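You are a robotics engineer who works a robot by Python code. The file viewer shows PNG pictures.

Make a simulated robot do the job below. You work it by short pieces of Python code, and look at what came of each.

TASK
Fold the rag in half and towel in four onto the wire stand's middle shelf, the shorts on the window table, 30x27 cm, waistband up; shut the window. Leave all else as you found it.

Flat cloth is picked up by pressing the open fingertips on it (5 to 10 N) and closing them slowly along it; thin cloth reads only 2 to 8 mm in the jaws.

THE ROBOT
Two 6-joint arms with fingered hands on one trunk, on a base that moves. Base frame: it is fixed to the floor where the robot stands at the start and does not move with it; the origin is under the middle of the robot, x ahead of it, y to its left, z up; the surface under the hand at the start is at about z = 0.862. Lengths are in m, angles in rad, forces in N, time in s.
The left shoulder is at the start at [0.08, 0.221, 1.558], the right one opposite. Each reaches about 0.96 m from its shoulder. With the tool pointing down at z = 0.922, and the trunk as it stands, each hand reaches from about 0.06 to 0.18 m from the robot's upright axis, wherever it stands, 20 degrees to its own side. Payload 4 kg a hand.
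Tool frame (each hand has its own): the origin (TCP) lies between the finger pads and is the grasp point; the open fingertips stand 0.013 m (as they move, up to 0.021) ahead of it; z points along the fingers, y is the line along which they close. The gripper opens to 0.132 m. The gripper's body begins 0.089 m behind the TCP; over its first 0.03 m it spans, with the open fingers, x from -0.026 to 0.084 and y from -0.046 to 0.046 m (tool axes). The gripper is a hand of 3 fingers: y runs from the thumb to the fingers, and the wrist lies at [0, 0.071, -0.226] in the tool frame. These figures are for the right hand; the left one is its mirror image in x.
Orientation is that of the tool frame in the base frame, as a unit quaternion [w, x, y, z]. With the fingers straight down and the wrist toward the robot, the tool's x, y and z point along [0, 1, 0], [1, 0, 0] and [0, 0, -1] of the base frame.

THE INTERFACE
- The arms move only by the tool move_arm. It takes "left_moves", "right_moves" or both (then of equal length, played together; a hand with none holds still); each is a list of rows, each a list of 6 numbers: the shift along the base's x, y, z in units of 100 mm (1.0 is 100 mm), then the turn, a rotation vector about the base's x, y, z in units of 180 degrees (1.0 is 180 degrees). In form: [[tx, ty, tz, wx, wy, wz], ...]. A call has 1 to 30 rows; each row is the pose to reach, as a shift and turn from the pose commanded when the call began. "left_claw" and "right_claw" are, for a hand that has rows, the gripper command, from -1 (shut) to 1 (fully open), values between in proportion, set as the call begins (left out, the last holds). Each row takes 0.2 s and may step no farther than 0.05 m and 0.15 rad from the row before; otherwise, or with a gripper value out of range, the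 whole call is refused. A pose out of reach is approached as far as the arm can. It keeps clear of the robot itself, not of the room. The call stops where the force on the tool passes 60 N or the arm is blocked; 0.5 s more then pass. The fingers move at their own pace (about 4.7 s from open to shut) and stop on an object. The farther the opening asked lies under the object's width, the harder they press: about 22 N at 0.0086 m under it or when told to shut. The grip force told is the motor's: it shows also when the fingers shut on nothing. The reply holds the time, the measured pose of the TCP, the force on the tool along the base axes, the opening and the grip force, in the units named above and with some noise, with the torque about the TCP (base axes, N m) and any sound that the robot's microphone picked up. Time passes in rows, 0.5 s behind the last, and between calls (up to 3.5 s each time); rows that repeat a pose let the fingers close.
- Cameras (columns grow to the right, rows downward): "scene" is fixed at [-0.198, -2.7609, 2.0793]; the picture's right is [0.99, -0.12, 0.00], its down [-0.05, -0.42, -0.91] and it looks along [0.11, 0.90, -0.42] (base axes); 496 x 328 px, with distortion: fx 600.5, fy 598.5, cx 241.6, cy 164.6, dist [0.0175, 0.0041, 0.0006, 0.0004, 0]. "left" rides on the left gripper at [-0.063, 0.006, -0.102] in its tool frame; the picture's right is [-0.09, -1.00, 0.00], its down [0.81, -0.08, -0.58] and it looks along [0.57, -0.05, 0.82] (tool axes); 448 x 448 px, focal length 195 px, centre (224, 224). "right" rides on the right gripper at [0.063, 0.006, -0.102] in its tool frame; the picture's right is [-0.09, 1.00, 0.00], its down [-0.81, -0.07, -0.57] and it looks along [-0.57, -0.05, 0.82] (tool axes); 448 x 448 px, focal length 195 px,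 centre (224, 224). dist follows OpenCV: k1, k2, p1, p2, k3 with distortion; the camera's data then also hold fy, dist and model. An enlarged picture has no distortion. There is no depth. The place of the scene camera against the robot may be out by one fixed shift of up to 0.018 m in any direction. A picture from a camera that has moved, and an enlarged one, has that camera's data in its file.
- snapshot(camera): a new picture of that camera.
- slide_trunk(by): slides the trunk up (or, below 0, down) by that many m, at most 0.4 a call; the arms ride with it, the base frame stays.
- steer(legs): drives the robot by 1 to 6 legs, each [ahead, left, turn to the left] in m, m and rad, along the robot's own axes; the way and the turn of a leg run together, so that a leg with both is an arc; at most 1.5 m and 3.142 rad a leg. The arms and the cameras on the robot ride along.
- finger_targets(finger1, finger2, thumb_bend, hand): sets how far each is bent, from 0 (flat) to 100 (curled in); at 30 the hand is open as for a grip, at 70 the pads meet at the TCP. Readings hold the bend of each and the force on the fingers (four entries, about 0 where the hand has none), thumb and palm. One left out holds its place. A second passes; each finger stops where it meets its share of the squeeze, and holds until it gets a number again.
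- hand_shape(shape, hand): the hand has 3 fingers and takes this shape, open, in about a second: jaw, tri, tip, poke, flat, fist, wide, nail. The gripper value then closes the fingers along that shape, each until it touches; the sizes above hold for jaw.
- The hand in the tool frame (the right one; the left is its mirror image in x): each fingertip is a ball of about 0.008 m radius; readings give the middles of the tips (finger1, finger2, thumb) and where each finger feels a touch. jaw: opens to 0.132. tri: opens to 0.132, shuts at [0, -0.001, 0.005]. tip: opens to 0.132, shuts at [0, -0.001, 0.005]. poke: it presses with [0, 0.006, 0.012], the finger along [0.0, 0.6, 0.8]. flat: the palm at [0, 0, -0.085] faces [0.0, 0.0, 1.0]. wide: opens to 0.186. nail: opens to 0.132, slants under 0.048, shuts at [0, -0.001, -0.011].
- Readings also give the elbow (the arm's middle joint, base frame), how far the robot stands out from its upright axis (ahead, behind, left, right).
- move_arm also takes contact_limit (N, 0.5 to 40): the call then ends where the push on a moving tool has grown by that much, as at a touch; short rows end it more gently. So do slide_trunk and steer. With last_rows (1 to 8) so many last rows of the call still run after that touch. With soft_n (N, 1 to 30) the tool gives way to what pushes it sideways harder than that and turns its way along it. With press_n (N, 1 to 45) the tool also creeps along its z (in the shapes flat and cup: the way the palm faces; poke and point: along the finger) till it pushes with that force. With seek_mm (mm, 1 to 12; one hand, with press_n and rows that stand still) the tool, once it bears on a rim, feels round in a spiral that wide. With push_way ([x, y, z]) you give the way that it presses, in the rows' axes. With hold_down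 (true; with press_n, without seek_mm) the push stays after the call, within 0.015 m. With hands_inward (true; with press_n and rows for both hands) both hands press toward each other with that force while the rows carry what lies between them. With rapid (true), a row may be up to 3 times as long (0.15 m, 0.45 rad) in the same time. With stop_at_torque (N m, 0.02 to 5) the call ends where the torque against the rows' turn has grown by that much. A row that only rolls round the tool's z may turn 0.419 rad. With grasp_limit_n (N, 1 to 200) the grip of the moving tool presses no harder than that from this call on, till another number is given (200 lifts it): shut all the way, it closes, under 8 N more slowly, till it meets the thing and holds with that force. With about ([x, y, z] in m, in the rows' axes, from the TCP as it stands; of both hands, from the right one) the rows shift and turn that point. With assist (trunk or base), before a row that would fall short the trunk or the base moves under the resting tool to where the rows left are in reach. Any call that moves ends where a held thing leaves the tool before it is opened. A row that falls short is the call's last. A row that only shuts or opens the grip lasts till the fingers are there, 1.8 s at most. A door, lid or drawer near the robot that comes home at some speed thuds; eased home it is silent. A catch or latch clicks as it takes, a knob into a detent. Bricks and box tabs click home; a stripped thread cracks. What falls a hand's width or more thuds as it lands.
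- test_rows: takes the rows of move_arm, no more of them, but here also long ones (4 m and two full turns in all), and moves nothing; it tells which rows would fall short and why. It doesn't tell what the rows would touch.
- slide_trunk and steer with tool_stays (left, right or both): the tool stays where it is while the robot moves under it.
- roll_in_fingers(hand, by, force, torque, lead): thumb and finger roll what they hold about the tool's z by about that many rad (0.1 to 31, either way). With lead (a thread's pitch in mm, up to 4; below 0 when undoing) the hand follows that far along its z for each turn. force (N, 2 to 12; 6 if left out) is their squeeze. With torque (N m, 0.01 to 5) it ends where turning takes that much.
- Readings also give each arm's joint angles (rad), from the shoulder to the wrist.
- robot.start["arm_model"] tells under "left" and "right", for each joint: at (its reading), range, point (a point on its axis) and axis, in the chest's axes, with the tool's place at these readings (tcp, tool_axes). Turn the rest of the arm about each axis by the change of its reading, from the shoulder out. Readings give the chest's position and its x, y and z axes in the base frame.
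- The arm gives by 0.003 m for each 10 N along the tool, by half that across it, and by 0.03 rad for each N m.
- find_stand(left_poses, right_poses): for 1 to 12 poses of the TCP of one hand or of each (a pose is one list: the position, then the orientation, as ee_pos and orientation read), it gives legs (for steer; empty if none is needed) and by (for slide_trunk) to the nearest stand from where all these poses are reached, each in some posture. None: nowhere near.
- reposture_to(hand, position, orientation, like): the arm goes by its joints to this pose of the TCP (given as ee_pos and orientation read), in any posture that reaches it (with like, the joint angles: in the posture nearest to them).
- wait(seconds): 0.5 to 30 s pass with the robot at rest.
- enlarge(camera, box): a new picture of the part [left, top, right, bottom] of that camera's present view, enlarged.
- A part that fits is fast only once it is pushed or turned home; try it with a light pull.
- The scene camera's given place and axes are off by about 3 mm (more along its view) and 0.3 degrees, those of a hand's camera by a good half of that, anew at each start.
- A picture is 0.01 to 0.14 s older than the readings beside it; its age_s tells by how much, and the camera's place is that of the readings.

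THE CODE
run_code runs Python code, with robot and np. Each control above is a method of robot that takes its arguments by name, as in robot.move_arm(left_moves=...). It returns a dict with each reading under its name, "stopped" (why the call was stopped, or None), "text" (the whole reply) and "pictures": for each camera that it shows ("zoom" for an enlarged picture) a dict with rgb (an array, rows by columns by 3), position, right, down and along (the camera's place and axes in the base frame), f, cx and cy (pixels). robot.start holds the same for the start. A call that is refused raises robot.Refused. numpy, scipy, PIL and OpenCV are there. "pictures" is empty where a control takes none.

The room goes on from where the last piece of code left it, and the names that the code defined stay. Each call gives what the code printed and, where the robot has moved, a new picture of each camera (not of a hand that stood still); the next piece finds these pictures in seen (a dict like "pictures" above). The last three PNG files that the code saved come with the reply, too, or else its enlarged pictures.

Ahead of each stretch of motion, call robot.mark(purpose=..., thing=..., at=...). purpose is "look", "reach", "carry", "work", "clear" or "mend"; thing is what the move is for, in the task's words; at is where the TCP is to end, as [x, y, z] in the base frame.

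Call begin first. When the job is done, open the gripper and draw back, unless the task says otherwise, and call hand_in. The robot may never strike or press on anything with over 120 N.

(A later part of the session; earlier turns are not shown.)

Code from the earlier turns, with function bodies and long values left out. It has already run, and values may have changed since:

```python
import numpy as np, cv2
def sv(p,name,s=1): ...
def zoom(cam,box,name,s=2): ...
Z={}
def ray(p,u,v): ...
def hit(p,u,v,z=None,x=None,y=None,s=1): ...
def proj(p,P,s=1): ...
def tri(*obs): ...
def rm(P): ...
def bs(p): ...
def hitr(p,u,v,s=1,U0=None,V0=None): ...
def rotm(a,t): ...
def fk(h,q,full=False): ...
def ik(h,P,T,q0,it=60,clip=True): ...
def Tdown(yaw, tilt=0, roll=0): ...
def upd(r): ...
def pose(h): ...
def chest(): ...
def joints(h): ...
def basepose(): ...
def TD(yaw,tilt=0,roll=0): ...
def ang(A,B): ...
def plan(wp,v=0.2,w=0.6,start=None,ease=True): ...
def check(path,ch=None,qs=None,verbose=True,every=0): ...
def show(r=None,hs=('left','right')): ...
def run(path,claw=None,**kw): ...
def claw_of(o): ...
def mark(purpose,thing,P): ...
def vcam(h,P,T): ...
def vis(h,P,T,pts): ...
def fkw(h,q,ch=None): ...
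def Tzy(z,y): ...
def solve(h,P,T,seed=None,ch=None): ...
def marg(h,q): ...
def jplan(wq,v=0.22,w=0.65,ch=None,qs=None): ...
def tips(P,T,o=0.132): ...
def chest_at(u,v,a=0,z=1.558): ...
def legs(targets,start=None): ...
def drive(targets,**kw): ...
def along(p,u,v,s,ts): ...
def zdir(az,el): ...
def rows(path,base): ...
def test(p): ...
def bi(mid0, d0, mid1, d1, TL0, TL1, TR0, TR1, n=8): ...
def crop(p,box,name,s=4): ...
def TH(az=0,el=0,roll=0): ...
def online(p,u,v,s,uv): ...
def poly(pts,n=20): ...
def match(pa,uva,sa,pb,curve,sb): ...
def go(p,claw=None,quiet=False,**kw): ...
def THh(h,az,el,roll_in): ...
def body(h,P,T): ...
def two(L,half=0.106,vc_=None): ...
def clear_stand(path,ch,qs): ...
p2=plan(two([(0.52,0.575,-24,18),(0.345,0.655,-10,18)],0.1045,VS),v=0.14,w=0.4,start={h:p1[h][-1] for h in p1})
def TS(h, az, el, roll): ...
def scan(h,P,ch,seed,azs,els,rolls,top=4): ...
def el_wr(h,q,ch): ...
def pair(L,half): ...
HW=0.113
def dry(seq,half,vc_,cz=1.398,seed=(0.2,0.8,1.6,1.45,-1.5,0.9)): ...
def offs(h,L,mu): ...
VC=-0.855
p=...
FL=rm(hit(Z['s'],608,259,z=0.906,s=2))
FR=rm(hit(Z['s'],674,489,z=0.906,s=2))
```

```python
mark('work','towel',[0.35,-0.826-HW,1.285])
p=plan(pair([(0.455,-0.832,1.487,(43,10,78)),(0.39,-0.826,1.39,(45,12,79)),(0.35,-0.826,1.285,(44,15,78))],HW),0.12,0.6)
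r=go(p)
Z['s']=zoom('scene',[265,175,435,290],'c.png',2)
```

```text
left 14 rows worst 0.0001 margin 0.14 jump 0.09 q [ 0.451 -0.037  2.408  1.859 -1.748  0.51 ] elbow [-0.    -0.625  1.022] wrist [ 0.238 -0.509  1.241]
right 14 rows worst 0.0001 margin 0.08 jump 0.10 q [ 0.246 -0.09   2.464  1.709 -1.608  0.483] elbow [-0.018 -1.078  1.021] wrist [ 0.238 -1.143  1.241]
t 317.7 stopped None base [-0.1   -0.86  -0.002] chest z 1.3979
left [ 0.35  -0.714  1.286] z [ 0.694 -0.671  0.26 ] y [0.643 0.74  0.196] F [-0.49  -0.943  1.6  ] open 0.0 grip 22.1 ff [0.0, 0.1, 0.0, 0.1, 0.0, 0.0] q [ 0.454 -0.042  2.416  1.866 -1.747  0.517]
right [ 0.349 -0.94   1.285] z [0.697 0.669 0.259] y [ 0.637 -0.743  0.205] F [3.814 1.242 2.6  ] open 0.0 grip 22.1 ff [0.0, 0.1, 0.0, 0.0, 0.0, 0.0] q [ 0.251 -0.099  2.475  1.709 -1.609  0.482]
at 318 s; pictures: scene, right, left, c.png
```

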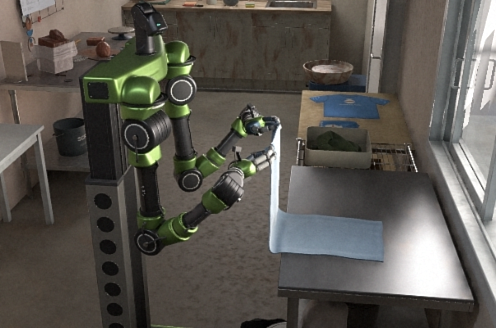

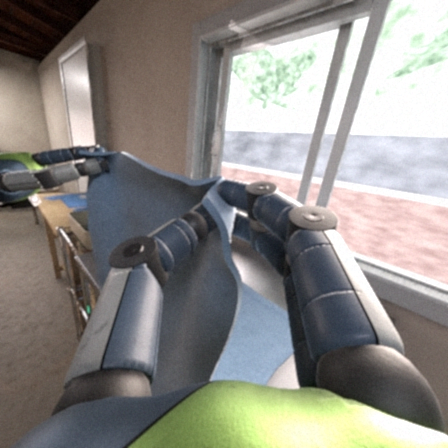

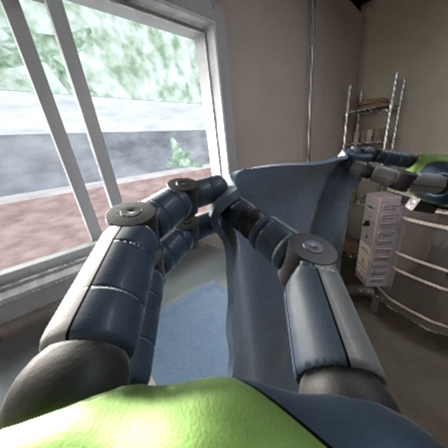

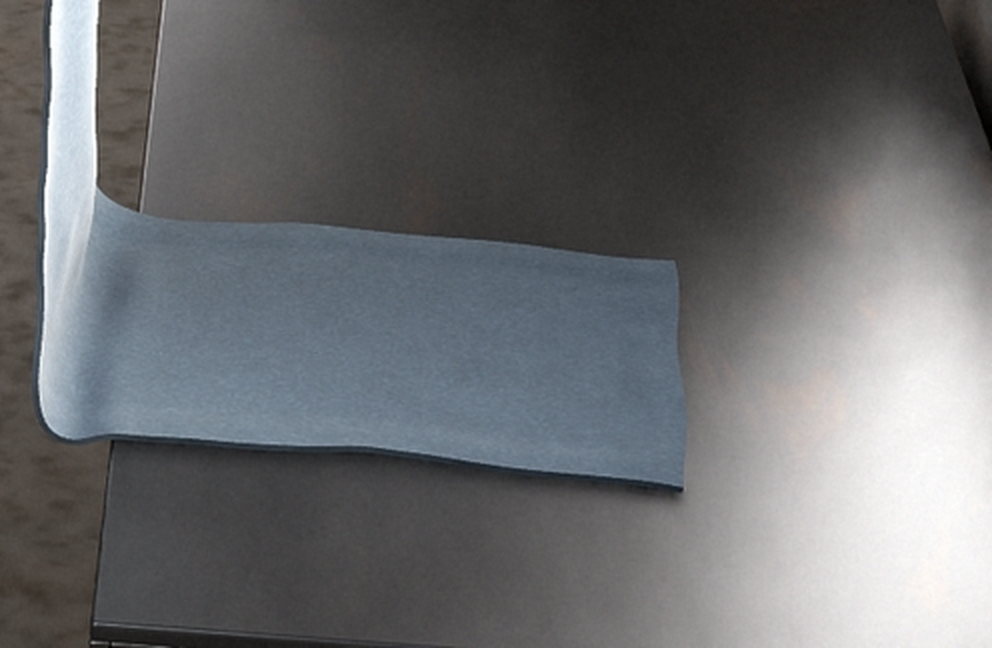

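```python
FL=rm(hit(Z['s'],676,261,z=0.906,s=2));FR=rm(hit(Z['s'],683,488,z=0.906,s=2));print(FL,FR,np.linalg.norm(FL-FR))
print([rm(hit(Z['s'],*uv,z=0.906,s=2)) for uv in [(190,221),(300,223),(500,241),(150,436),(360,447),(520,467),(678,350)]])
# where the pinched corners sit in the hands
for h in ('left','right'):
    Z[h[0]]=zoom(h,[150,130,300,280],'a.png' if h=='left' else 'b.png',2)
```

```text
[ 0.76  -0.685  0.906] [ 0.739 -0.961  0.906] 0.27661824779991984
[array([ 0.428, -0.67 ,  0.906]), array([ 0.505, -0.663,  0.906]), array([ 0.642, -0.672,  0.906]), array([ 0.414, -0.943,  0.906]), array([ 0.544, -0.939,  0.906]), array([ 0.642, -0.95 ,  0.906]), array([ 0.751, -0.801,  0.906])]
at 319 s; pictures: a.png, b.png
```

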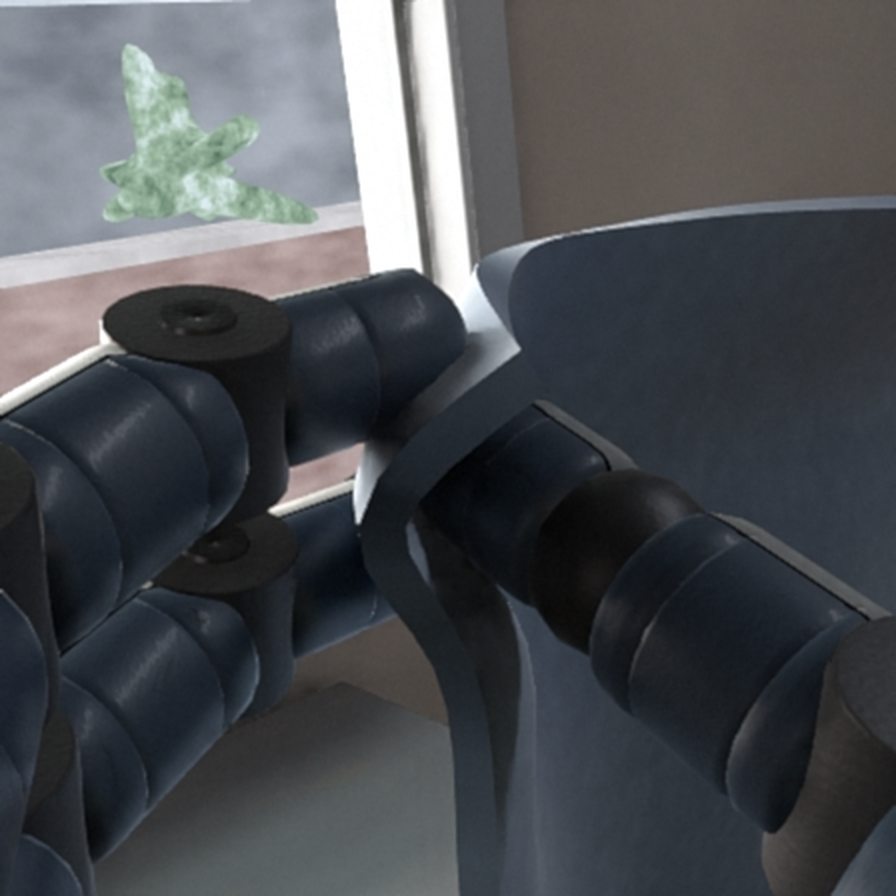

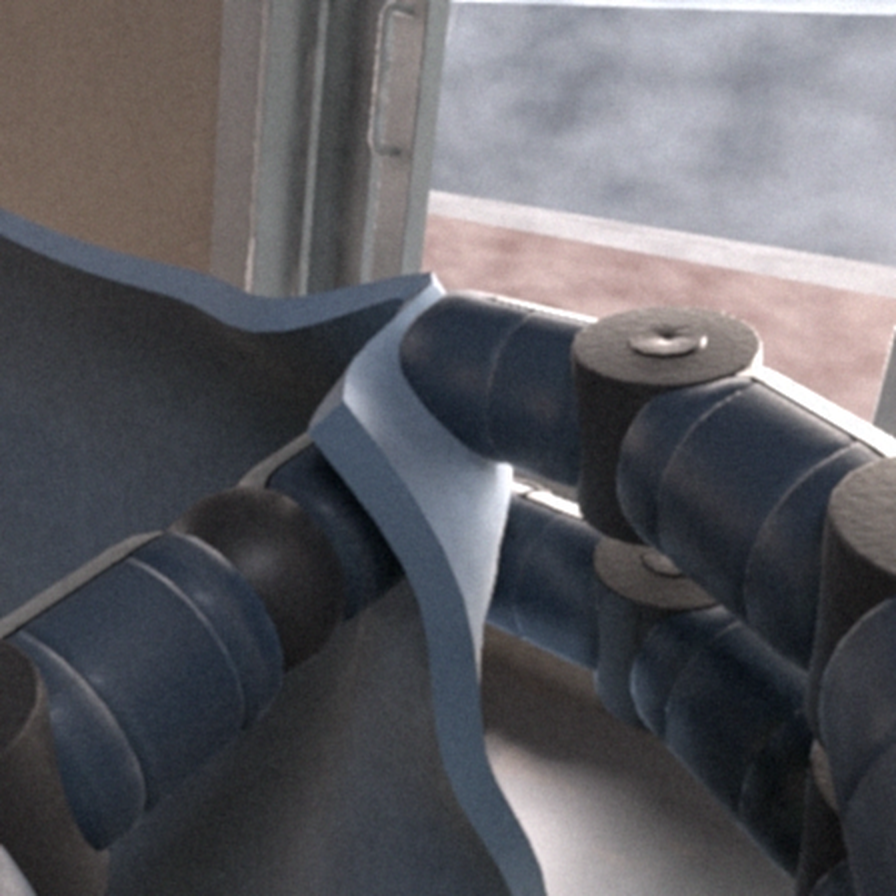

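```python
Z['w_r3']=Z['r']
def pair2(L,half):
    out={'left':[],'right':[]}
    for u,v,z,sk,o in L:
        d=np.array([np.sin(np.radians(sk)),np.cos(np.radians(sk)),0])*half;Rz=rotm([0,0,1],-np.radians(sk))
        out['left'].append((np.array([u,v,z])+d,Rz@TS('left',*o)));out['right'].append((np.array([u,v,z])-d,Rz@TS('right',*o)))
    return out
wp=pair2([(0.45,-0.812,1.225,3,(39,0,86)),(0.56,-0.814,1.125,4,(34,-20,99)),(0.66,-0.819,1.022,4,(30,-38,110)),(0.724,-0.822,0.937,4.3,(28,-48,116))],0.114)
mark('work','towel',wp['right'][-1][0])
p=plan(wp,0.15,0.6)
r=go(p)
Z['s']=zoom('scene',[265,175,435,290],'c.png',2)
```

```text
left 19 rows worst 0.0002 margin 0.19 jump 0.28 q [ 0.114  0.978  0.292  1.244 -1.262  0.658] elbow [ 0.306 -0.598  1.221] wrist [ 0.619 -0.562  1.084]
right 19 rows worst 0.0000 margin 0.12 jump 0.15 q [-0.022  0.68   0.862  1.144 -1.097  1.042] elbow [ 0.241 -1.071  1.131] wrist [ 0.582 -1.064  1.084]
t 323.3 stopped None base [-0.1   -0.86  -0.002] chest z 1.3979
left [ 0.734 -0.709  0.935] z [ 0.562 -0.36  -0.745] y [ 0.209  0.933 -0.293] F [-1.555 -5.425 -0.7  ] open 0.0 grip 22.0 ff [0.0, 0.0, 0.0, 0.1, 0.0, 0.0] q [ 0.113  0.894  0.471  1.218 -1.299  0.745]
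right [ 0.715 -0.934  0.936] z [ 0.615  0.275 -0.739] y [ 0.069 -0.953 -0.296] F [1.4   3.534 1.   ] open 0.0 grip 21.9 ff [0.0, 0.1, 0.0, 0.0, 0.0, 0.1] q [-0.023  0.648  0.927  1.138 -1.108  1.061]
at 323 s; pictures: scene, right, left, c.png
```

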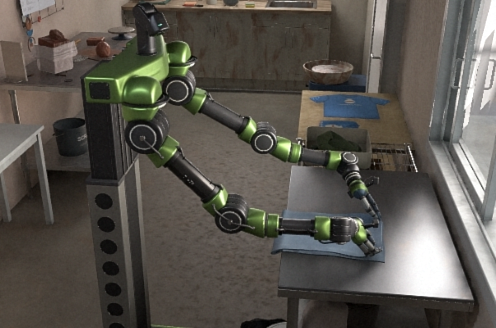

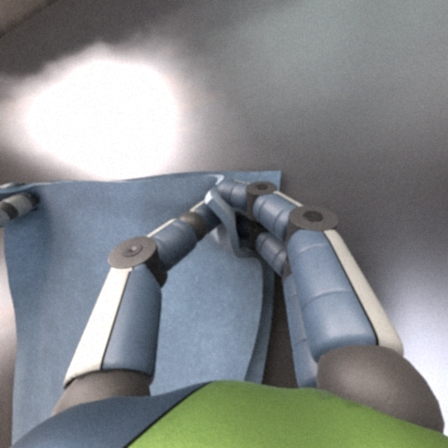

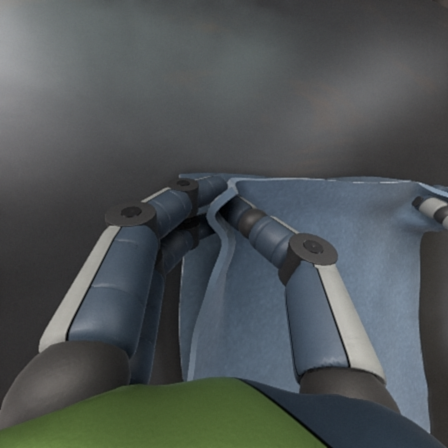

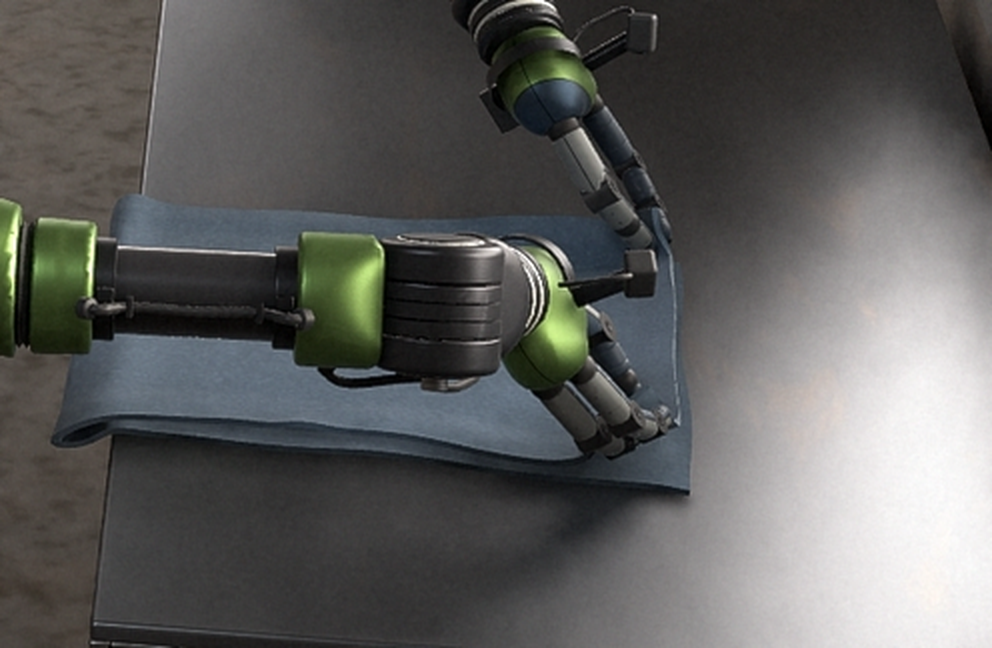

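```python
mark('clear','towel',[0.42,-0.96,1.06])
cur={h:pose(h) for h in ('left','right')}
r=run({h:[cur[h]]*5 for h in cur},{h:claw_of(0.055) for h in cur})
wp=pair2([(0.715,-0.822,0.985,4,(28,-48,114)),(0.62,-0.815,1.06,3,(32,-46,95)),(0.42,-0.808,1.06,3,(38,-38,50))],0.145)
p=plan(wp,0.2,0.7)
r=go(p)
Z['s']=zoom('scene',[255,185,405,285],'c.png',2)
Z['l']=zoom('left',[0,0,448,448],'a.png',2);Z['r']=zoom('right',[0,0,448,448],'b.png',2)
```

```text
left 6 err 0.006 [ 0.569 -0.667  1.06 ] q [ 0.227  0.472  1.633  1.067 -2.007  0.811] elb [ 0.178 -0.589  1.081] wr [ 0.483 -0.519  1.223]
   left 7 err 0.036 [ 0.537 -0.666  1.06 ] q [ 0.242  0.405  1.753  1.043 -2.007  0.705] elb [ 0.156 -0.592  1.068] wr [ 0.453 -0.518  1.226]
   left 8 err 0.066 [ 0.504 -0.665  1.06 ] q [ 0.262  0.34   1.87   1.016 -2.007  0.589] elb [ 0.134 -0.594  1.057] wr [ 0.421 -0.517  1.23 ]
   left 9 err 0.095 [ 0.471 -0.664  1.06 ] q [ 0.287  0.275  1.986  0.983 -2.007  0.46 ] elb [ 0.111 -0.596  1.047] wr [ 0.387 -0.515  1.236]
   left 10 err 0.118 [ 0.443 -0.663  1.06 ] q [ 0.311  0.22   2.085  0.95  -2.007  0.34 ] elb [ 0.091 -0.599  1.04 ] wr [ 0.358 -0.514  1.241]
   left 11 err 0.130 [ 0.428 -0.663  1.06 ] q [ 0.325  0.19   2.137  0.93  -2.007  0.271] elb [ 0.081 -0.601  1.037] wr [ 0.341 -0.513  1.244]
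left 12 rows worst 0.1296 margin 0.00 jump 0.26 q [ 0.325  0.19   2.137  0.93  -2.007  0.271] elbow [ 0.081 -0.601  1.037] wrist [ 0.341 -0.513  1.244]
   right 9 err 0.024 [ 0.457 -0.954  1.06 ] q [ 0.028  0.173  2.116  0.879 -2.007  0.689] elb [ 0.08  -1.08   1.035] wr [ 0.363 -1.088  1.231]
   right 10 err 0.044 [ 0.428 -0.953  1.06 ] q [ 0.025  0.113  2.206  0.839 -2.007  0.585] elb [ 0.058 -1.079  1.03 ] wr [ 0.335 -1.086  1.235]
   right 11 err 0.053 [ 0.412 -0.953  1.06 ] q [ 0.024  0.081  2.254  0.816 -2.007  0.526] elb [ 0.046 -1.079  1.027] wr [ 0.32  -1.085  1.236]
right 12 rows worst 0.0534 margin 0.00 jump 0.19 q [ 0.024  0.081  2.254  0.816 -2.007  0.526] elbow [ 0.046 -1.079  1.027] wrist [ 0.32  -1.085  1.236]
Traceback (most recent call last):
  File "code115", line 6, in <module>
    r=go(p)
  File "code69", line 4, in go
    if max(r_['err'] for r_ in res.values())>0.003: raise RuntimeError('own IK says short')
                                                    ^^^^^^^^^^^^^^^^^^^^^^^^^^^^^^^^^^^^^^^
RuntimeError: own IK says short
at 326 s; pictures: scene, right, left
```

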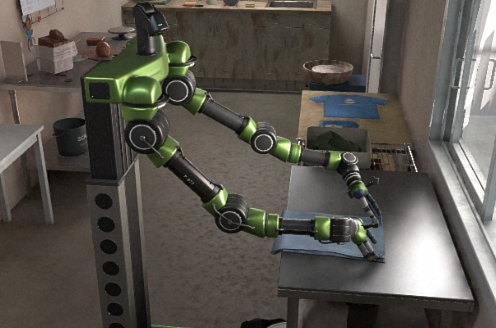

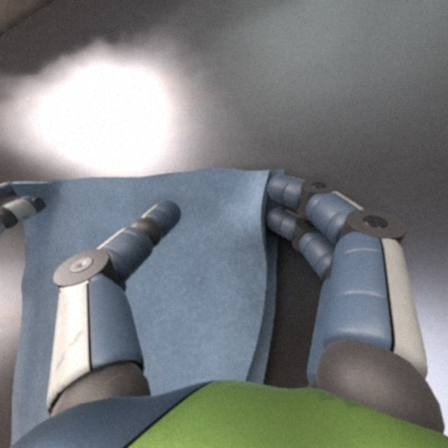

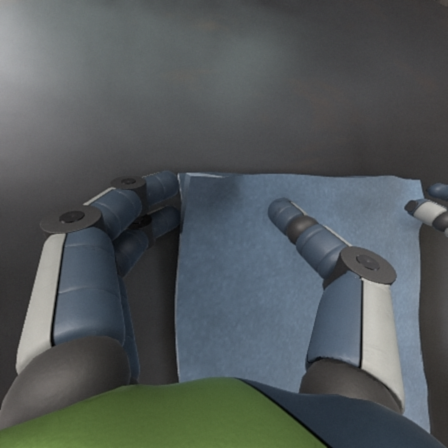

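```python
Z['s']=zoom('scene',[262,205,322,265],'c.png',2)
def dry2(L,half,ub,vb,cz,seed=(0.2,0.2,1.9,1.0,-1.5,0.3),show_q=False):
    wp=pair2(L,half);ch=chest_at(ub,vb,0,cz)
    for h in wp:
        out=[]
        for P,T in wp[h]:
            q,e=solve(h,P,T,np.array(seed),ch);out.append(round(float(marg(h,q).min() if e<1e-3 else -e),2))
            if show_q: print(h,P,q)
        print(cz,h,out)
L2=[(0.32,-0.806,0.94,3,(40,-25,0)),(0.385,-0.806,0.92,3,(40,-25,0)),(0.385,-0.806,1.05,2,(42,-5,35)),(0.35,-0.806,1.15,0,(43,8,70)),(0.345,-0.806,1.09,0,(43,3,75)),(0.44,-0.806,1.02,0,(35,-25,95)),(0.525,-0.806,0.945,0,(28,-45,116))]
for cz in (1.398,1.45,1.50): dry2(L2,0.112,-0.10,-0.86,cz)
```

```text
1.398 left [0.3, 0.42, 0.12, 0.06, 0.02, 0.23, 0.54]
1.398 right [0.26, 0.44, 0.3, 0.25, 0.36, 0.51, 0.76]
1.45 left [0.45, 0.57, 0.2, 0.05, 0.02, 0.26, 0.6]
1.45 right [0.4, 0.58, 0.43, 0.38, 0.4, 0.56, 0.83]
1.5 left [0.6, 0.7, 0.29, 0.06, 0.04, 0.3, 0.65]
1.5 right [0.56, 0.73, 0.57, 0.43, 0.41, 0.6, 0.89]
at 326 s; pictures: c.png
```

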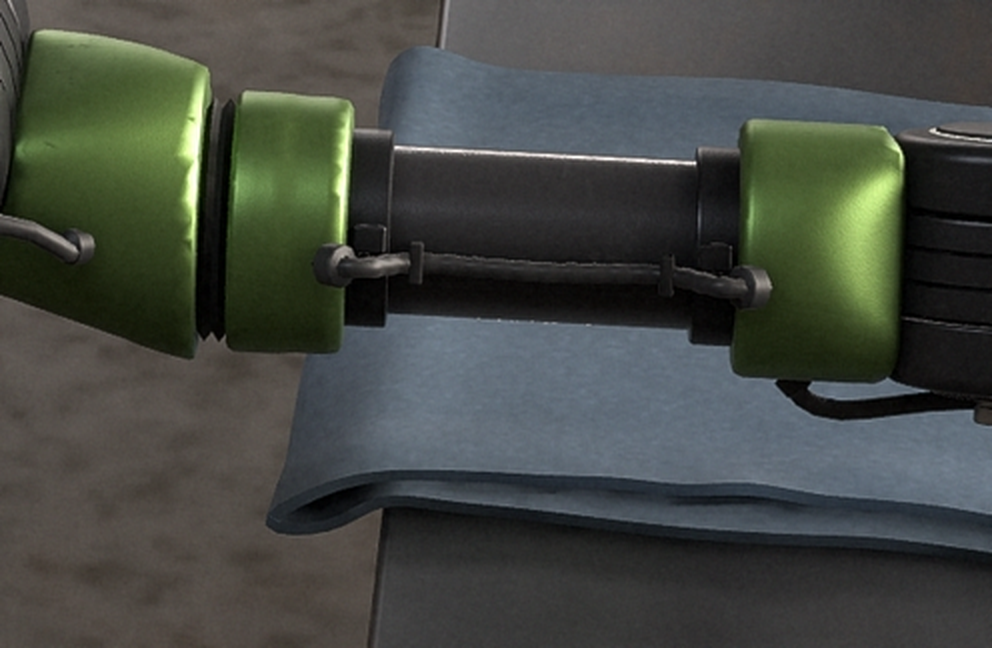

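```python
print('fold R',hitr(Z['s'],268,520,2,V0=-0.941),'top at edge',hitr(Z['s'],385,471,2,V0=-0.941),'bottom at edge',hitr(Z['s'],383,507,2,V0=-0.941),rm(hit(Z['s'],383,508,z=0.9,s=2)))
print('fold L',hitr(Z['s'],388,72,2,V0=-0.672),'top',hitr(Z['s'],420,46,2,V0=-0.672))
def pair2(L,half):
    out={'left':[],'right':[]}
    for it in L:
        u,v,z,sk,o=it[:5];oL=it[5] if len(it)>5 else o
        d=np.array([np.sin(np.radians(sk)),np.cos(np.radians(sk)),0])*half;Rz=rotm([0,0,1],-np.radians(sk))
        out['left'].append((np.array([u,v,z])+d,Rz@TS('left',*oL)));out['right'].append((np.array([u,v,z])-d,Rz@TS('right',*o)))
    return out
L2=[(0.32,-0.806,0.94,3,(40,-25,0),(33,-25,0)),(0.385,-0.806,0.92,3,(40,-25,0),(33,-25,0)),(0.385,-0.806,1.05,2,(42,-5,35),(33,-3,35)),(0.35,-0.806,1.15,0,(42,8,70),(33,8,70)),(0.345,-0.806,1.09,0,(40,0,75),(31,0,75)),(0.44,-0.806,1.02,0,(34,-25,95),(28,-23,95)),(0.525,-0.806,0.945,0,(28,-45,116),(26,-45,116))]
dry2(L2,0.112,-0.10,-0.86,1.398)
L3=[(0.715,-0.822,0.985,4,(28,-46,110)),(0.61,-0.815,1.03,3,(32,-32,80),(28,-30,80)),(0.45,-0.808,1.03,3,(37,-20,35),(31,-18,35)),(0.33,-0.806,0.985,3,(40,-18,8),(33,-17,8)),(0.315,-0.806,0.94,3,(40,-24,0),(33,-24,0))]
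dry2(L3,0.14,-0.10,-0.86,1.398)
```

```text
fold R [ 0.353 -0.941  0.896] top at edge [ 0.391 -0.941  0.918] bottom at edge [ 0.39  -0.941  0.904] [ 0.39  -0.935  0.9  ]
fold L [ 0.376 -0.672  0.915] top [ 0.387 -0.672  0.926]
1.398 left [0.27, 0.45, 0.3, 0.23, 0.22, 0.38, 0.58]
1.398 right [0.26, 0.44, 0.3, 0.24, 0.3, 0.51, 0.76]
1.398 left [0.55, 0.27, 0.12, 0.26, 0.29]
1.398 right [0.74, 0.39, 0.25, 0.19, 0.24]
at 326 s; pictures: none, as the robot has not moved
```

```python
wp=pair2([(0.715,-0.822,0.985,4,(28,-46,110)),(0.61,-0.815,1.03,3,(32,-31,80),(28,-28,80)),(0.45,-0.808,1.025,3,(37,-19,35),(30,-16,35)),(0.335,-0.806,0.985,3,(40,-18,8),(33,-17,8)),(0.315,-0.806,0.95,3,(40,-25,0),(33,-25,0))],0.145)
mark('reach','towel',wp['right'][-1][0])
p=plan(wp,0.2,0.7)
r=go(p)
Z['s']=zoom('scene',[255,185,405,285],'c.png',2)
Z['l']=zoom('left',[0,0,448,448],'a.png',2);Z['r']=zoom('right',[0,0,448,448],'b.png',2)
```

```text
left 19 rows worst 0.0001 margin 0.17 jump 0.19 q [ 0.362 -0.426  2.308  0.362 -1.628 -0.923] elbow [-0.134 -0.678  1.041] wrist [ 0.181 -0.559  1.109]
right 19 rows worst 0.0000 margin 0.19 jump 0.13 q [-0.111 -0.506  2.356  0.219 -1.471 -0.515] elbow [-0.169 -1.093  1.052] wrist [ 0.168 -1.056  1.109]
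Traceback (most recent call last):
  File "code118", line 4, in <module>
    r=go(p)
  File "code69", line 9, in go
    if 'every row is in reach' not in t: raise RuntimeError(t[:500])
                                         ^^^^^^^^^^^^^^^^^^^^^^^^^^^
RuntimeError: left hand would fall short: row 18, 19 (row 18: the arm would meet the robot's body; short by 0.007 m and 0.035 rad; the last pose is in reach with the trunk moved by -0.05 m; with assist the robot looks for a place from which the rows are in reach)
left fingertips at the last pose, as now bent (base frame): [[0.161, -0.74, 0.983], [0.179, -0.724, 0.982], [0.149, -0.707, 0.917]]
right fingertips at the last pose, as now bent (base frame): [[0.086, -0.981, 0.982], [0.096, -1.003, 0.981], [0.062,
at 326 s; pictures: scene
```

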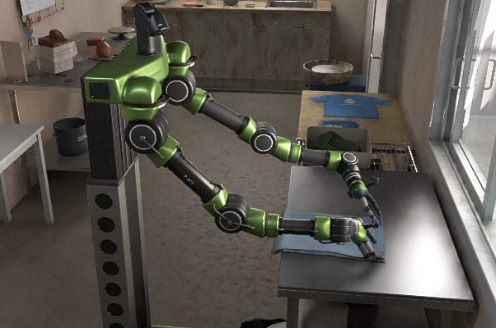

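```python
wp=pair2([(0.715,-0.822,0.985,4,(28,-46,110)),(0.61,-0.815,1.03,3,(32,-31,80),(28,-28,80)),(0.46,-0.808,1.025,3,(37,-19,35),(31,-17,35)),(0.355,-0.808,0.99,3,(40,-19,10),(35,-18,10)),(0.330,-0.808,0.955,3,(40,-26,3),(37,-27,3))],0.14)
mark('reach','towel',wp['right'][-1][0])
p=plan(wp,0.2,0.7)
r=go(p)
Z['s']=zoom('scene',[255,185,405,285],'c.png',2)
Z['l']=zoom('left',[0,0,448,448],'a.png',2);Z['r']=zoom('right',[0,0,448,448],'b.png',2)
```

```text
left 18 rows worst 0.0001 margin 0.15 jump 0.20 q [ 0.327 -0.336  2.279  0.365 -1.743 -0.892] elbow [-0.105 -0.664  1.031] wrist [ 0.21  -0.557  1.12 ]
right 18 rows worst 0.0000 margin 0.22 jump 0.13 q [-0.108 -0.44   2.341  0.24  -1.551 -0.467] elbow [-0.146 -1.091  1.043] wrist [ 0.188 -1.054  1.117]
t 331.2 stopped None base [-0.1   -0.86  -0.002] chest z 1.3979
left [ 0.337 -0.665  0.957] z [ 0.683 -0.576 -0.45 ] y [ 0.38  -0.245  0.892] F [-0.878 -1.039 -0.1  ] open 0.0548 grip 0.0 ff [0.1, 0.0, 0.0, 0.0, 0.0, 0.0] q [ 0.346 -0.332  2.281  0.377 -1.758 -0.904]
right [ 0.323 -0.951  0.957] z [ 0.719  0.54  -0.438] y [0.381 0.221 0.898] F [ 2.351 -0.351  1.5  ] open 0.0548 grip 0.0 ff [0.0, 0.0, 0.0, 0.1, 0.1, 0.1] q [-0.096 -0.442  2.349  0.244 -1.559 -0.475]
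at 331 s; pictures: scene, right, left, c.png, a.png, b.png
```

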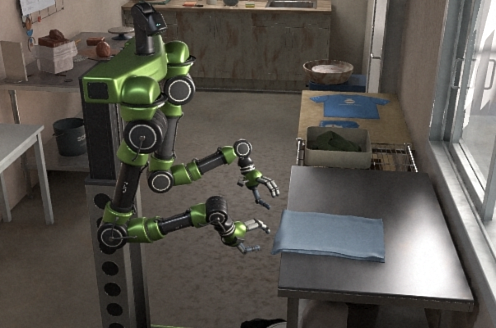

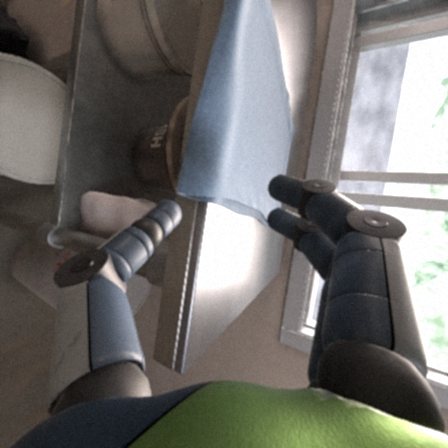

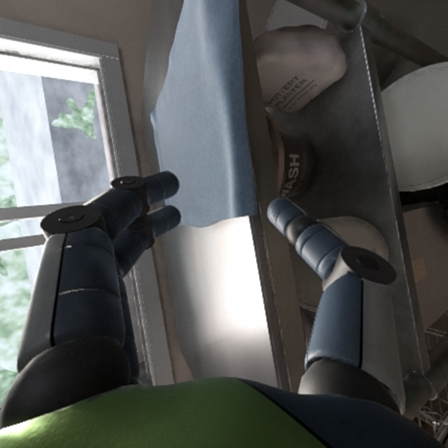

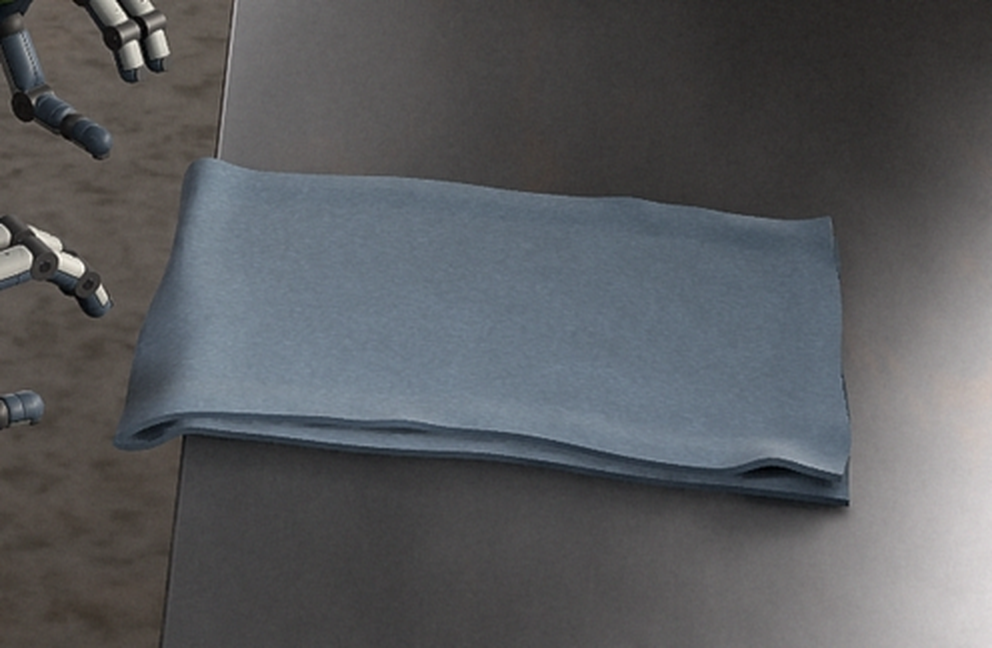

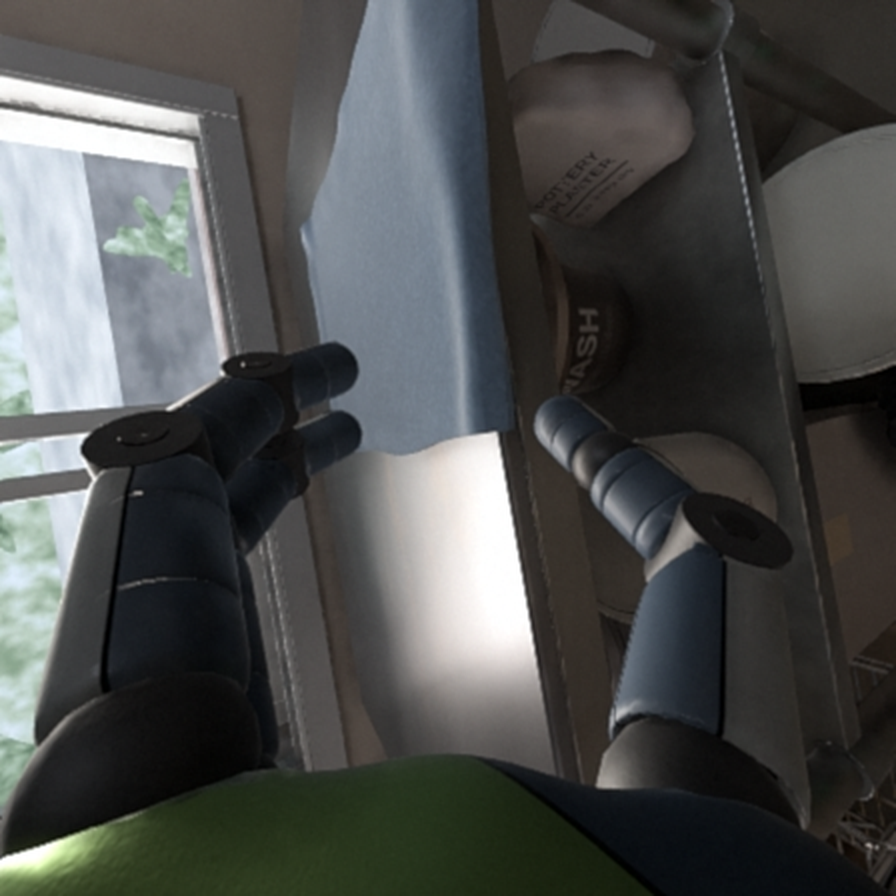

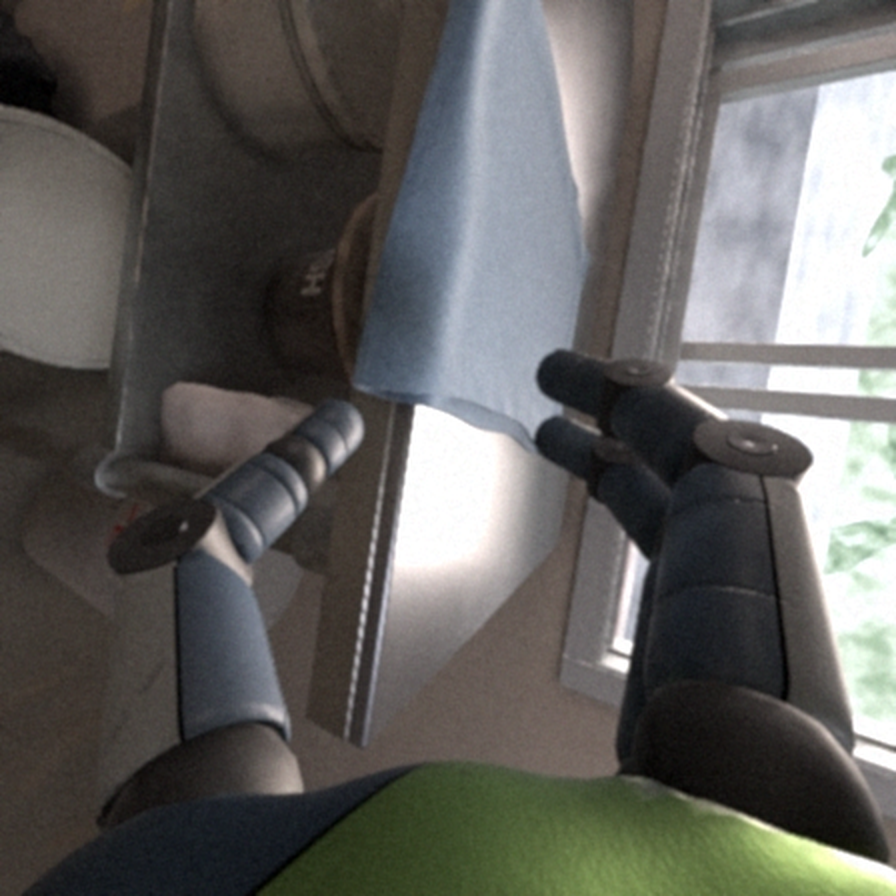

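```python
P,res=tri((Z['r'],357,386,2),(Z['s'],116,441,2));print('right nose',rm(P),res)
P,res=tri((Z['r'],413,404,2),(Z['s'],184,435,2));print('right at edge',rm(P),res)
for V0 in (-0.665,-0.672): print('left nose low',hitr(Z['l'],513,429,2,V0=V0),'loop top',hitr(Z['l'],468,435,2,V0=V0),'table edge',hitr(Z['l'],497,433,2,V0=V0))
print('table edge L',rm(hit(Z['l'],498,436,z=0.9,s=2)),rm(hit(Z['l'],540,660,z=0.9,s=2)))
P,res=tri((Z['l'],468,435,2),(Z['s'],203,157,2));print('left loop top',rm(P),res)
P,res=tri((Z['l'],510,429,2),(Z['s'],186,180,2));print('left nose',rm(P),res)
print('far',[rm(hit(Z['s'],*uv,z=z_,s=2)) for uv,z_ in [((832,217),0.92),((846,472),0.915),((850,500),0.906)]])
```

```text
right nose [ 0.353 -0.938  0.895] [0.0005, 0.0005]
right at edge [ 0.39  -0.94   0.902] [0.0009, 0.0009]
left nose low [ 0.426 -0.665  0.869] loop top [ 0.413 -0.665  0.908] table edge [ 0.449 -0.665  0.865]
left nose low [ 0.591 -0.672  0.748] loop top [ 0.568 -0.672  0.82 ] table edge [ 0.635 -0.672  0.741]
table edge L [ 0.397 -0.661  0.9  ] [ 0.395 -0.546  0.9  ]
left loop top [ 0.386 -0.664  0.923] [0.0008, 0.0008]
left nose [ 0.376 -0.664  0.906] [0.0009, 0.0009]
far [array([ 0.758, -0.688,  0.92 ]), array([ 0.742, -0.951,  0.915]), array([ 0.744, -0.964,  0.906])]
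at 331 s; pictures: none, as the robot has not moved
```

```python
TR=TS('right',41,-14,0);GR=np.array([0.374,-0.916,0.911])
mark('reach','towel',GR)
p=plan({'right':[(GR-0.045*TR[:,2]+[0,0,-0.008],TR),(GR,TR)]},0.10,0.6)
r=go(p,{'right':claw_of(0.065)})
r=run({'right':[(GR,TR)]*9},{'right':-1});show(hs=['right'])
mark('work','towel',GR+[-0.023,-0.02,0.004])
r=go(plan({'right':[(GR+[-0.023,-0.02,0.004],TR)]},0.06,0.6),quiet=True)
Z['s']=zoom('scene',[255,185,405,285],'c.png',2)
Z['l']=zoom('left',[0,0,448,448],'a.png',2);Z['r']=zoom('right',[112,80,336,304],'b.png',2)
```

```text
right 6 rows worst 0.0000 margin 0.27 jump 0.15 q [-0.116 -0.358  2.039  0.369 -1.169 -0.655] elbow [-0.12  -1.088  1.033] wrist [ 0.222 -1.048  1.034]
t 332.9 stopped None base [-0.1   -0.86  -0.004] chest z 1.3979
right [ 0.374 -0.915  0.91 ] z [ 0.733  0.637 -0.239] y [0.181 0.156 0.971] F [ 2.498 -0.109  1.6  ] open 0.0646 grip 0.1 ff [0.1, 0.0, 0.1, 0.0, 0.1, 0.0] q [-0.119 -0.37   2.047  0.372 -1.159 -0.658]
t 335.3 stopped None base [-0.1   -0.86  -0.002] chest z 1.398
right [ 0.374 -0.916  0.911] z [ 0.731  0.639 -0.239] y [0.181 0.156 0.971] F [ 2.595 -0.086  2.5  ] open 0.0001 grip 0.1 ff [0.0, 0.0, 0.0, 0.0, 0.0, 0.0] q [-0.115 -0.37   2.049  0.374 -1.162 -0.661]
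t 337.1 stopped None base [-0.1   -0.86  -0.002] chest z 1.3979
right [ 0.351 -0.935  0.915] z [ 0.735  0.633 -0.245] y [0.188 0.156 0.97 ] F [2.936 0.204 1.5  ] open 0.0 grip 22.1 ff [0.0, 0.0, 0.0, 0.0, 0.0, 0.0] q [-0.045 -0.438  2.11   0.403 -1.187 -0.723]
at 337 s; pictures: scene, right, c.png, a.png, b.png
```

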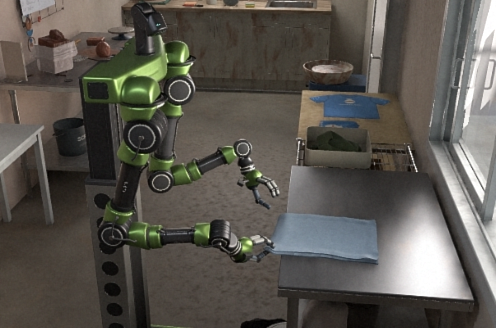

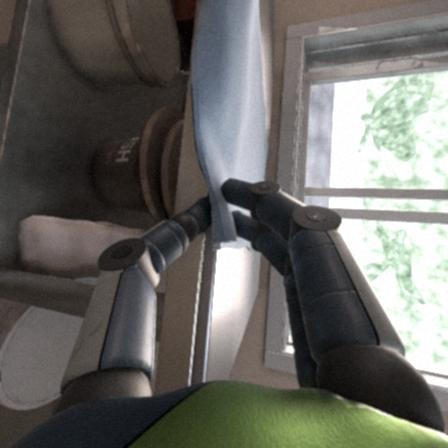

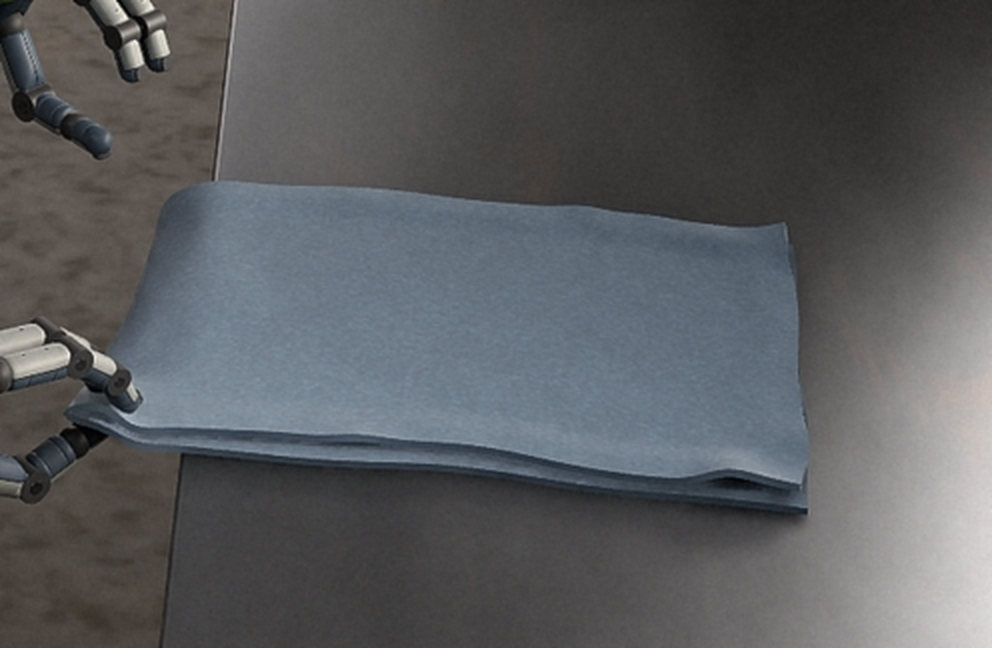

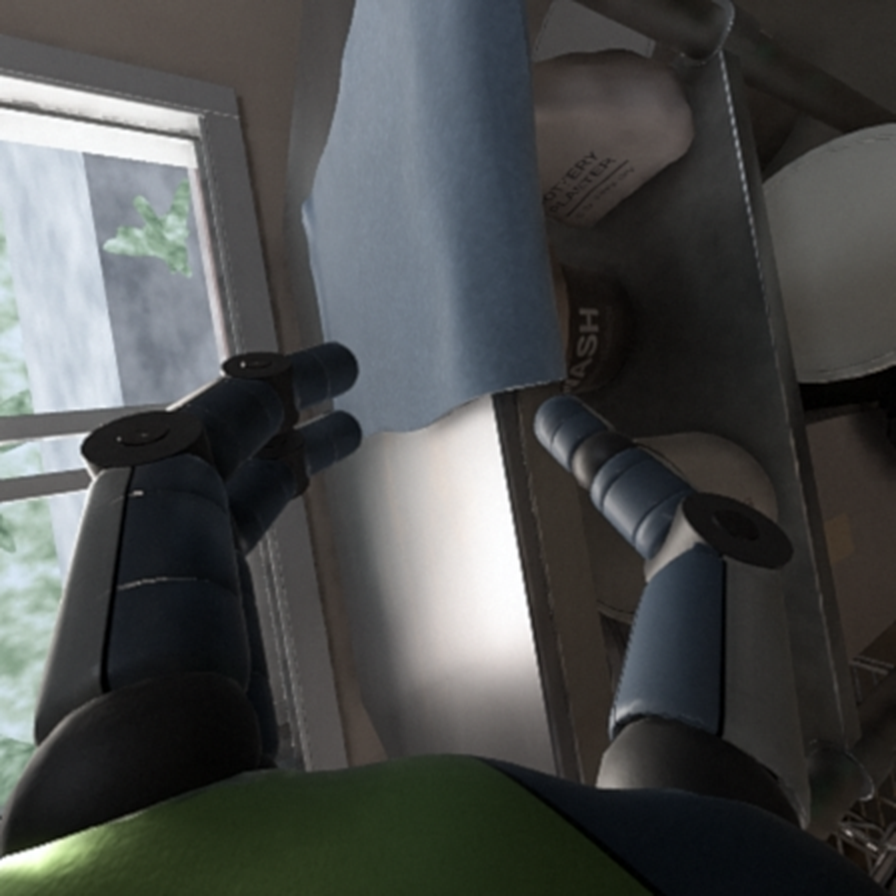

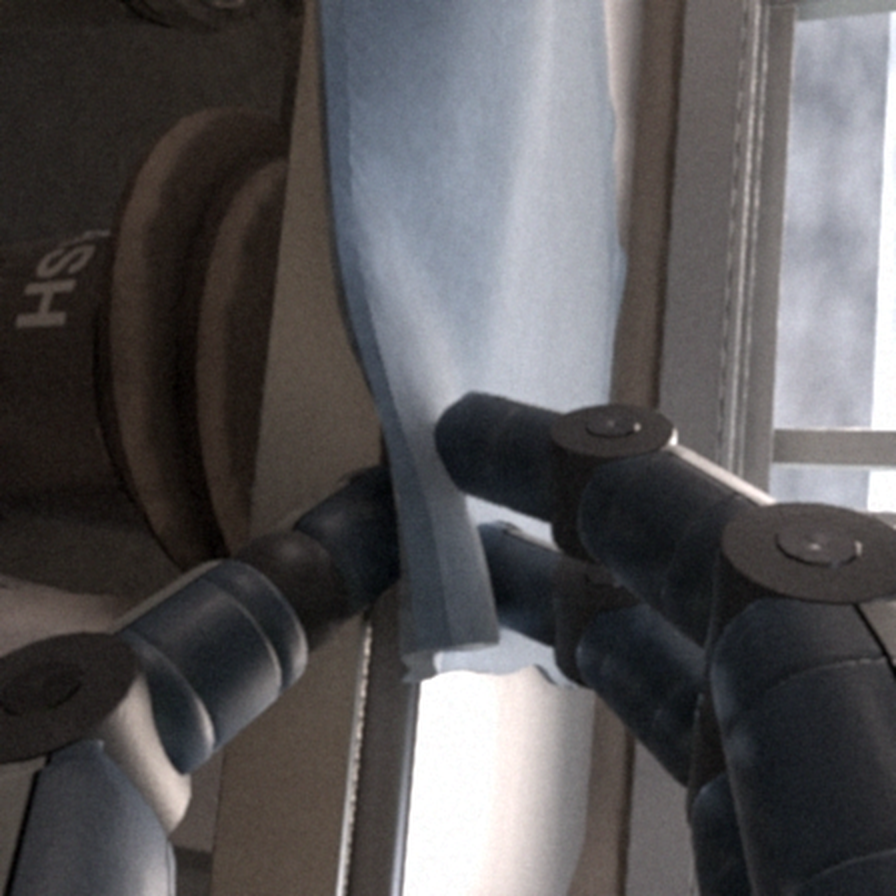

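```python
print('edge crossing',rm(hit(Z['l'],492,395,z=0.901,s=2)),'top',match(Z['l'],(462,405),2,Z['s'],[(170,198),(185,187),(215,181),(250,183)],2))
print('nose',match(Z['l'],(563,380),2,Z['s'],[(170,198),(161,210),(155,235),(148,260)],2))
for V0 in (-0.68,-0.685,-0.69): print(V0,hitr(Z['l'],563,380,2,V0=V0),hitr(Z['s'],160,215,2,V0=V0))
print('far',[rm(hit(Z['s'],*uv,z=z_,s=2)) for uv,z_ in [((786,224),0.92),((802,485),0.915),((808,510),0.906),((790,243),0.906)]])
```

```text
edge crossing [ 0.395 -0.682  0.901] top (array([ 0.402, -0.68 ,  0.915]), 0.0001)
nose (array([ 0.36 , -0.68 ,  0.886]), 0.0)
-0.68 [ 0.358 -0.68   0.888] [ 0.361 -0.68   0.889]
-0.685 [ 0.386 -0.685  0.861] [ 0.361 -0.685  0.892]
-0.69 [ 0.413 -0.69   0.834] [ 0.362 -0.69   0.895]
far [array([ 0.73, -0.7 ,  0.92]), array([ 0.718, -0.966,  0.915]), array([ 0.721, -0.976,  0.906]), array([ 0.734, -0.697,  0.906])]
at 337 s; pictures: none, as the robot has not moved
```

```python
TL=TS('left',38,-12,0);GL=np.array([0.377,-0.704,0.908])
mark('reach','towel',GL)
p=plan({'left':[(np.array([0.338,-0.675,0.903]),TL),(GL+[-0.004,0.003,-0.008],TL)]},0.10,0.6)
r=go(p,{'left':claw_of(0.065)})
r=run({'left':[(GL+[-0.002,0.002,-0.004],TL)]+[(GL,TL)]*10},{'left':-1});show(hs=['left'])
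Z['l']=zoom('left',[112,80,336,304],'a.png',2)
L2=[(0.372,-0.82,0.97,3,(41,-10,14),(36,-9,14)),(0.372,-0.822,1.06,1,(42,-2,42),(34,-1,42)),(0.365,-0.824,1.15,0,(41,8,70),(35,8,70))]
p2=plan(pair2(L2,0.113),0.12,0.6);check(p2);test(p2)
```

```text
left 6 rows worst 0.0000 margin 0.34 jump 0.16 q [ 0.255 -0.37   1.994  0.544 -1.236 -0.997] elbow [-0.122 -0.661  1.035] wrist [ 0.211 -0.574  1.016]
Traceback (most recent call last):
  File "code123", line 4, in <module>
    r=go(p,{'left':claw_of(0.065)})
  File "code69", line 9, in go
    if 'every row is in reach' not in t: raise RuntimeError(t[:500])
                                         ^^^^^^^^^^^^^^^^^^^^^^^^^^^
RuntimeError: left hand would fall short: row 3, 4, 5, 6 (row 3: the arm would meet the robot's body; short by 0.02 m and 0.122 rad; another posture of the arm reaches the last pose; with assist the robot looks for a place from which the rows are in reach)
left fingertips at the last pose, as now bent (base frame): [[0.194, -0.788, 0.934], [0.213, -0.773, 0.933], [0.193, -0.767, 0.863]]
at 337 s; pictures: scene
```

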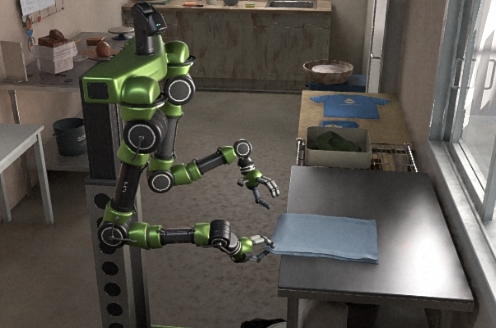

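```python
def ok(p):
    n=len(next(iter(p.values())));pp=p
    if n>30: ix=np.linspace(0,n-1,30).round().astype(int);pp={h:[p[h][i] for i in ix] for h in p}
    t=robot.test_rows(**{h+'_moves':rows(pp[h],pose(h)) for h in pp})['text']
    return True if 'every row is in reach' in t else t[:110]
for az,el in [(42,-16),(48,-14),(48,-20),(55,-14),(38,-20)]:
    T=TS('left',az,el,0)
    for pr in ([0.348,-0.668,0.905],[0.358,-0.658,0.903]):
        p=plan({'left':[(np.array(pr),T),(GL+[-0.003,0.003,-0.008],T)]},0.10,0.6)
        print(az,el,pr,round(check(p,verbose=False)['left']['margin'],2),ok(p))
```

```text
42 -16 [0.348, -0.668, 0.905] 0.32 True
42 -16 [0.358, -0.658, 0.903] 0.31 True
48 -14 [0.348, -0.668, 0.905] 0.32 True
48 -14 [0.358, -0.658, 0.903] 0.3 True
48 -20 [0.348, -0.668, 0.905] 0.3 True
48 -20 [0.358, -0.658, 0.903] 0.29 True
55 -14 [0.348, -0.668, 0.905] 0.29 True
55 -14 [0.358, -0.658, 0.903] 0.29 True
38 -20 [0.348, -0.668, 0.905] 0.32 True
38 -20 [0.358, -0.658, 0.903] 0.3 True
at 337 s; pictures: scene
```

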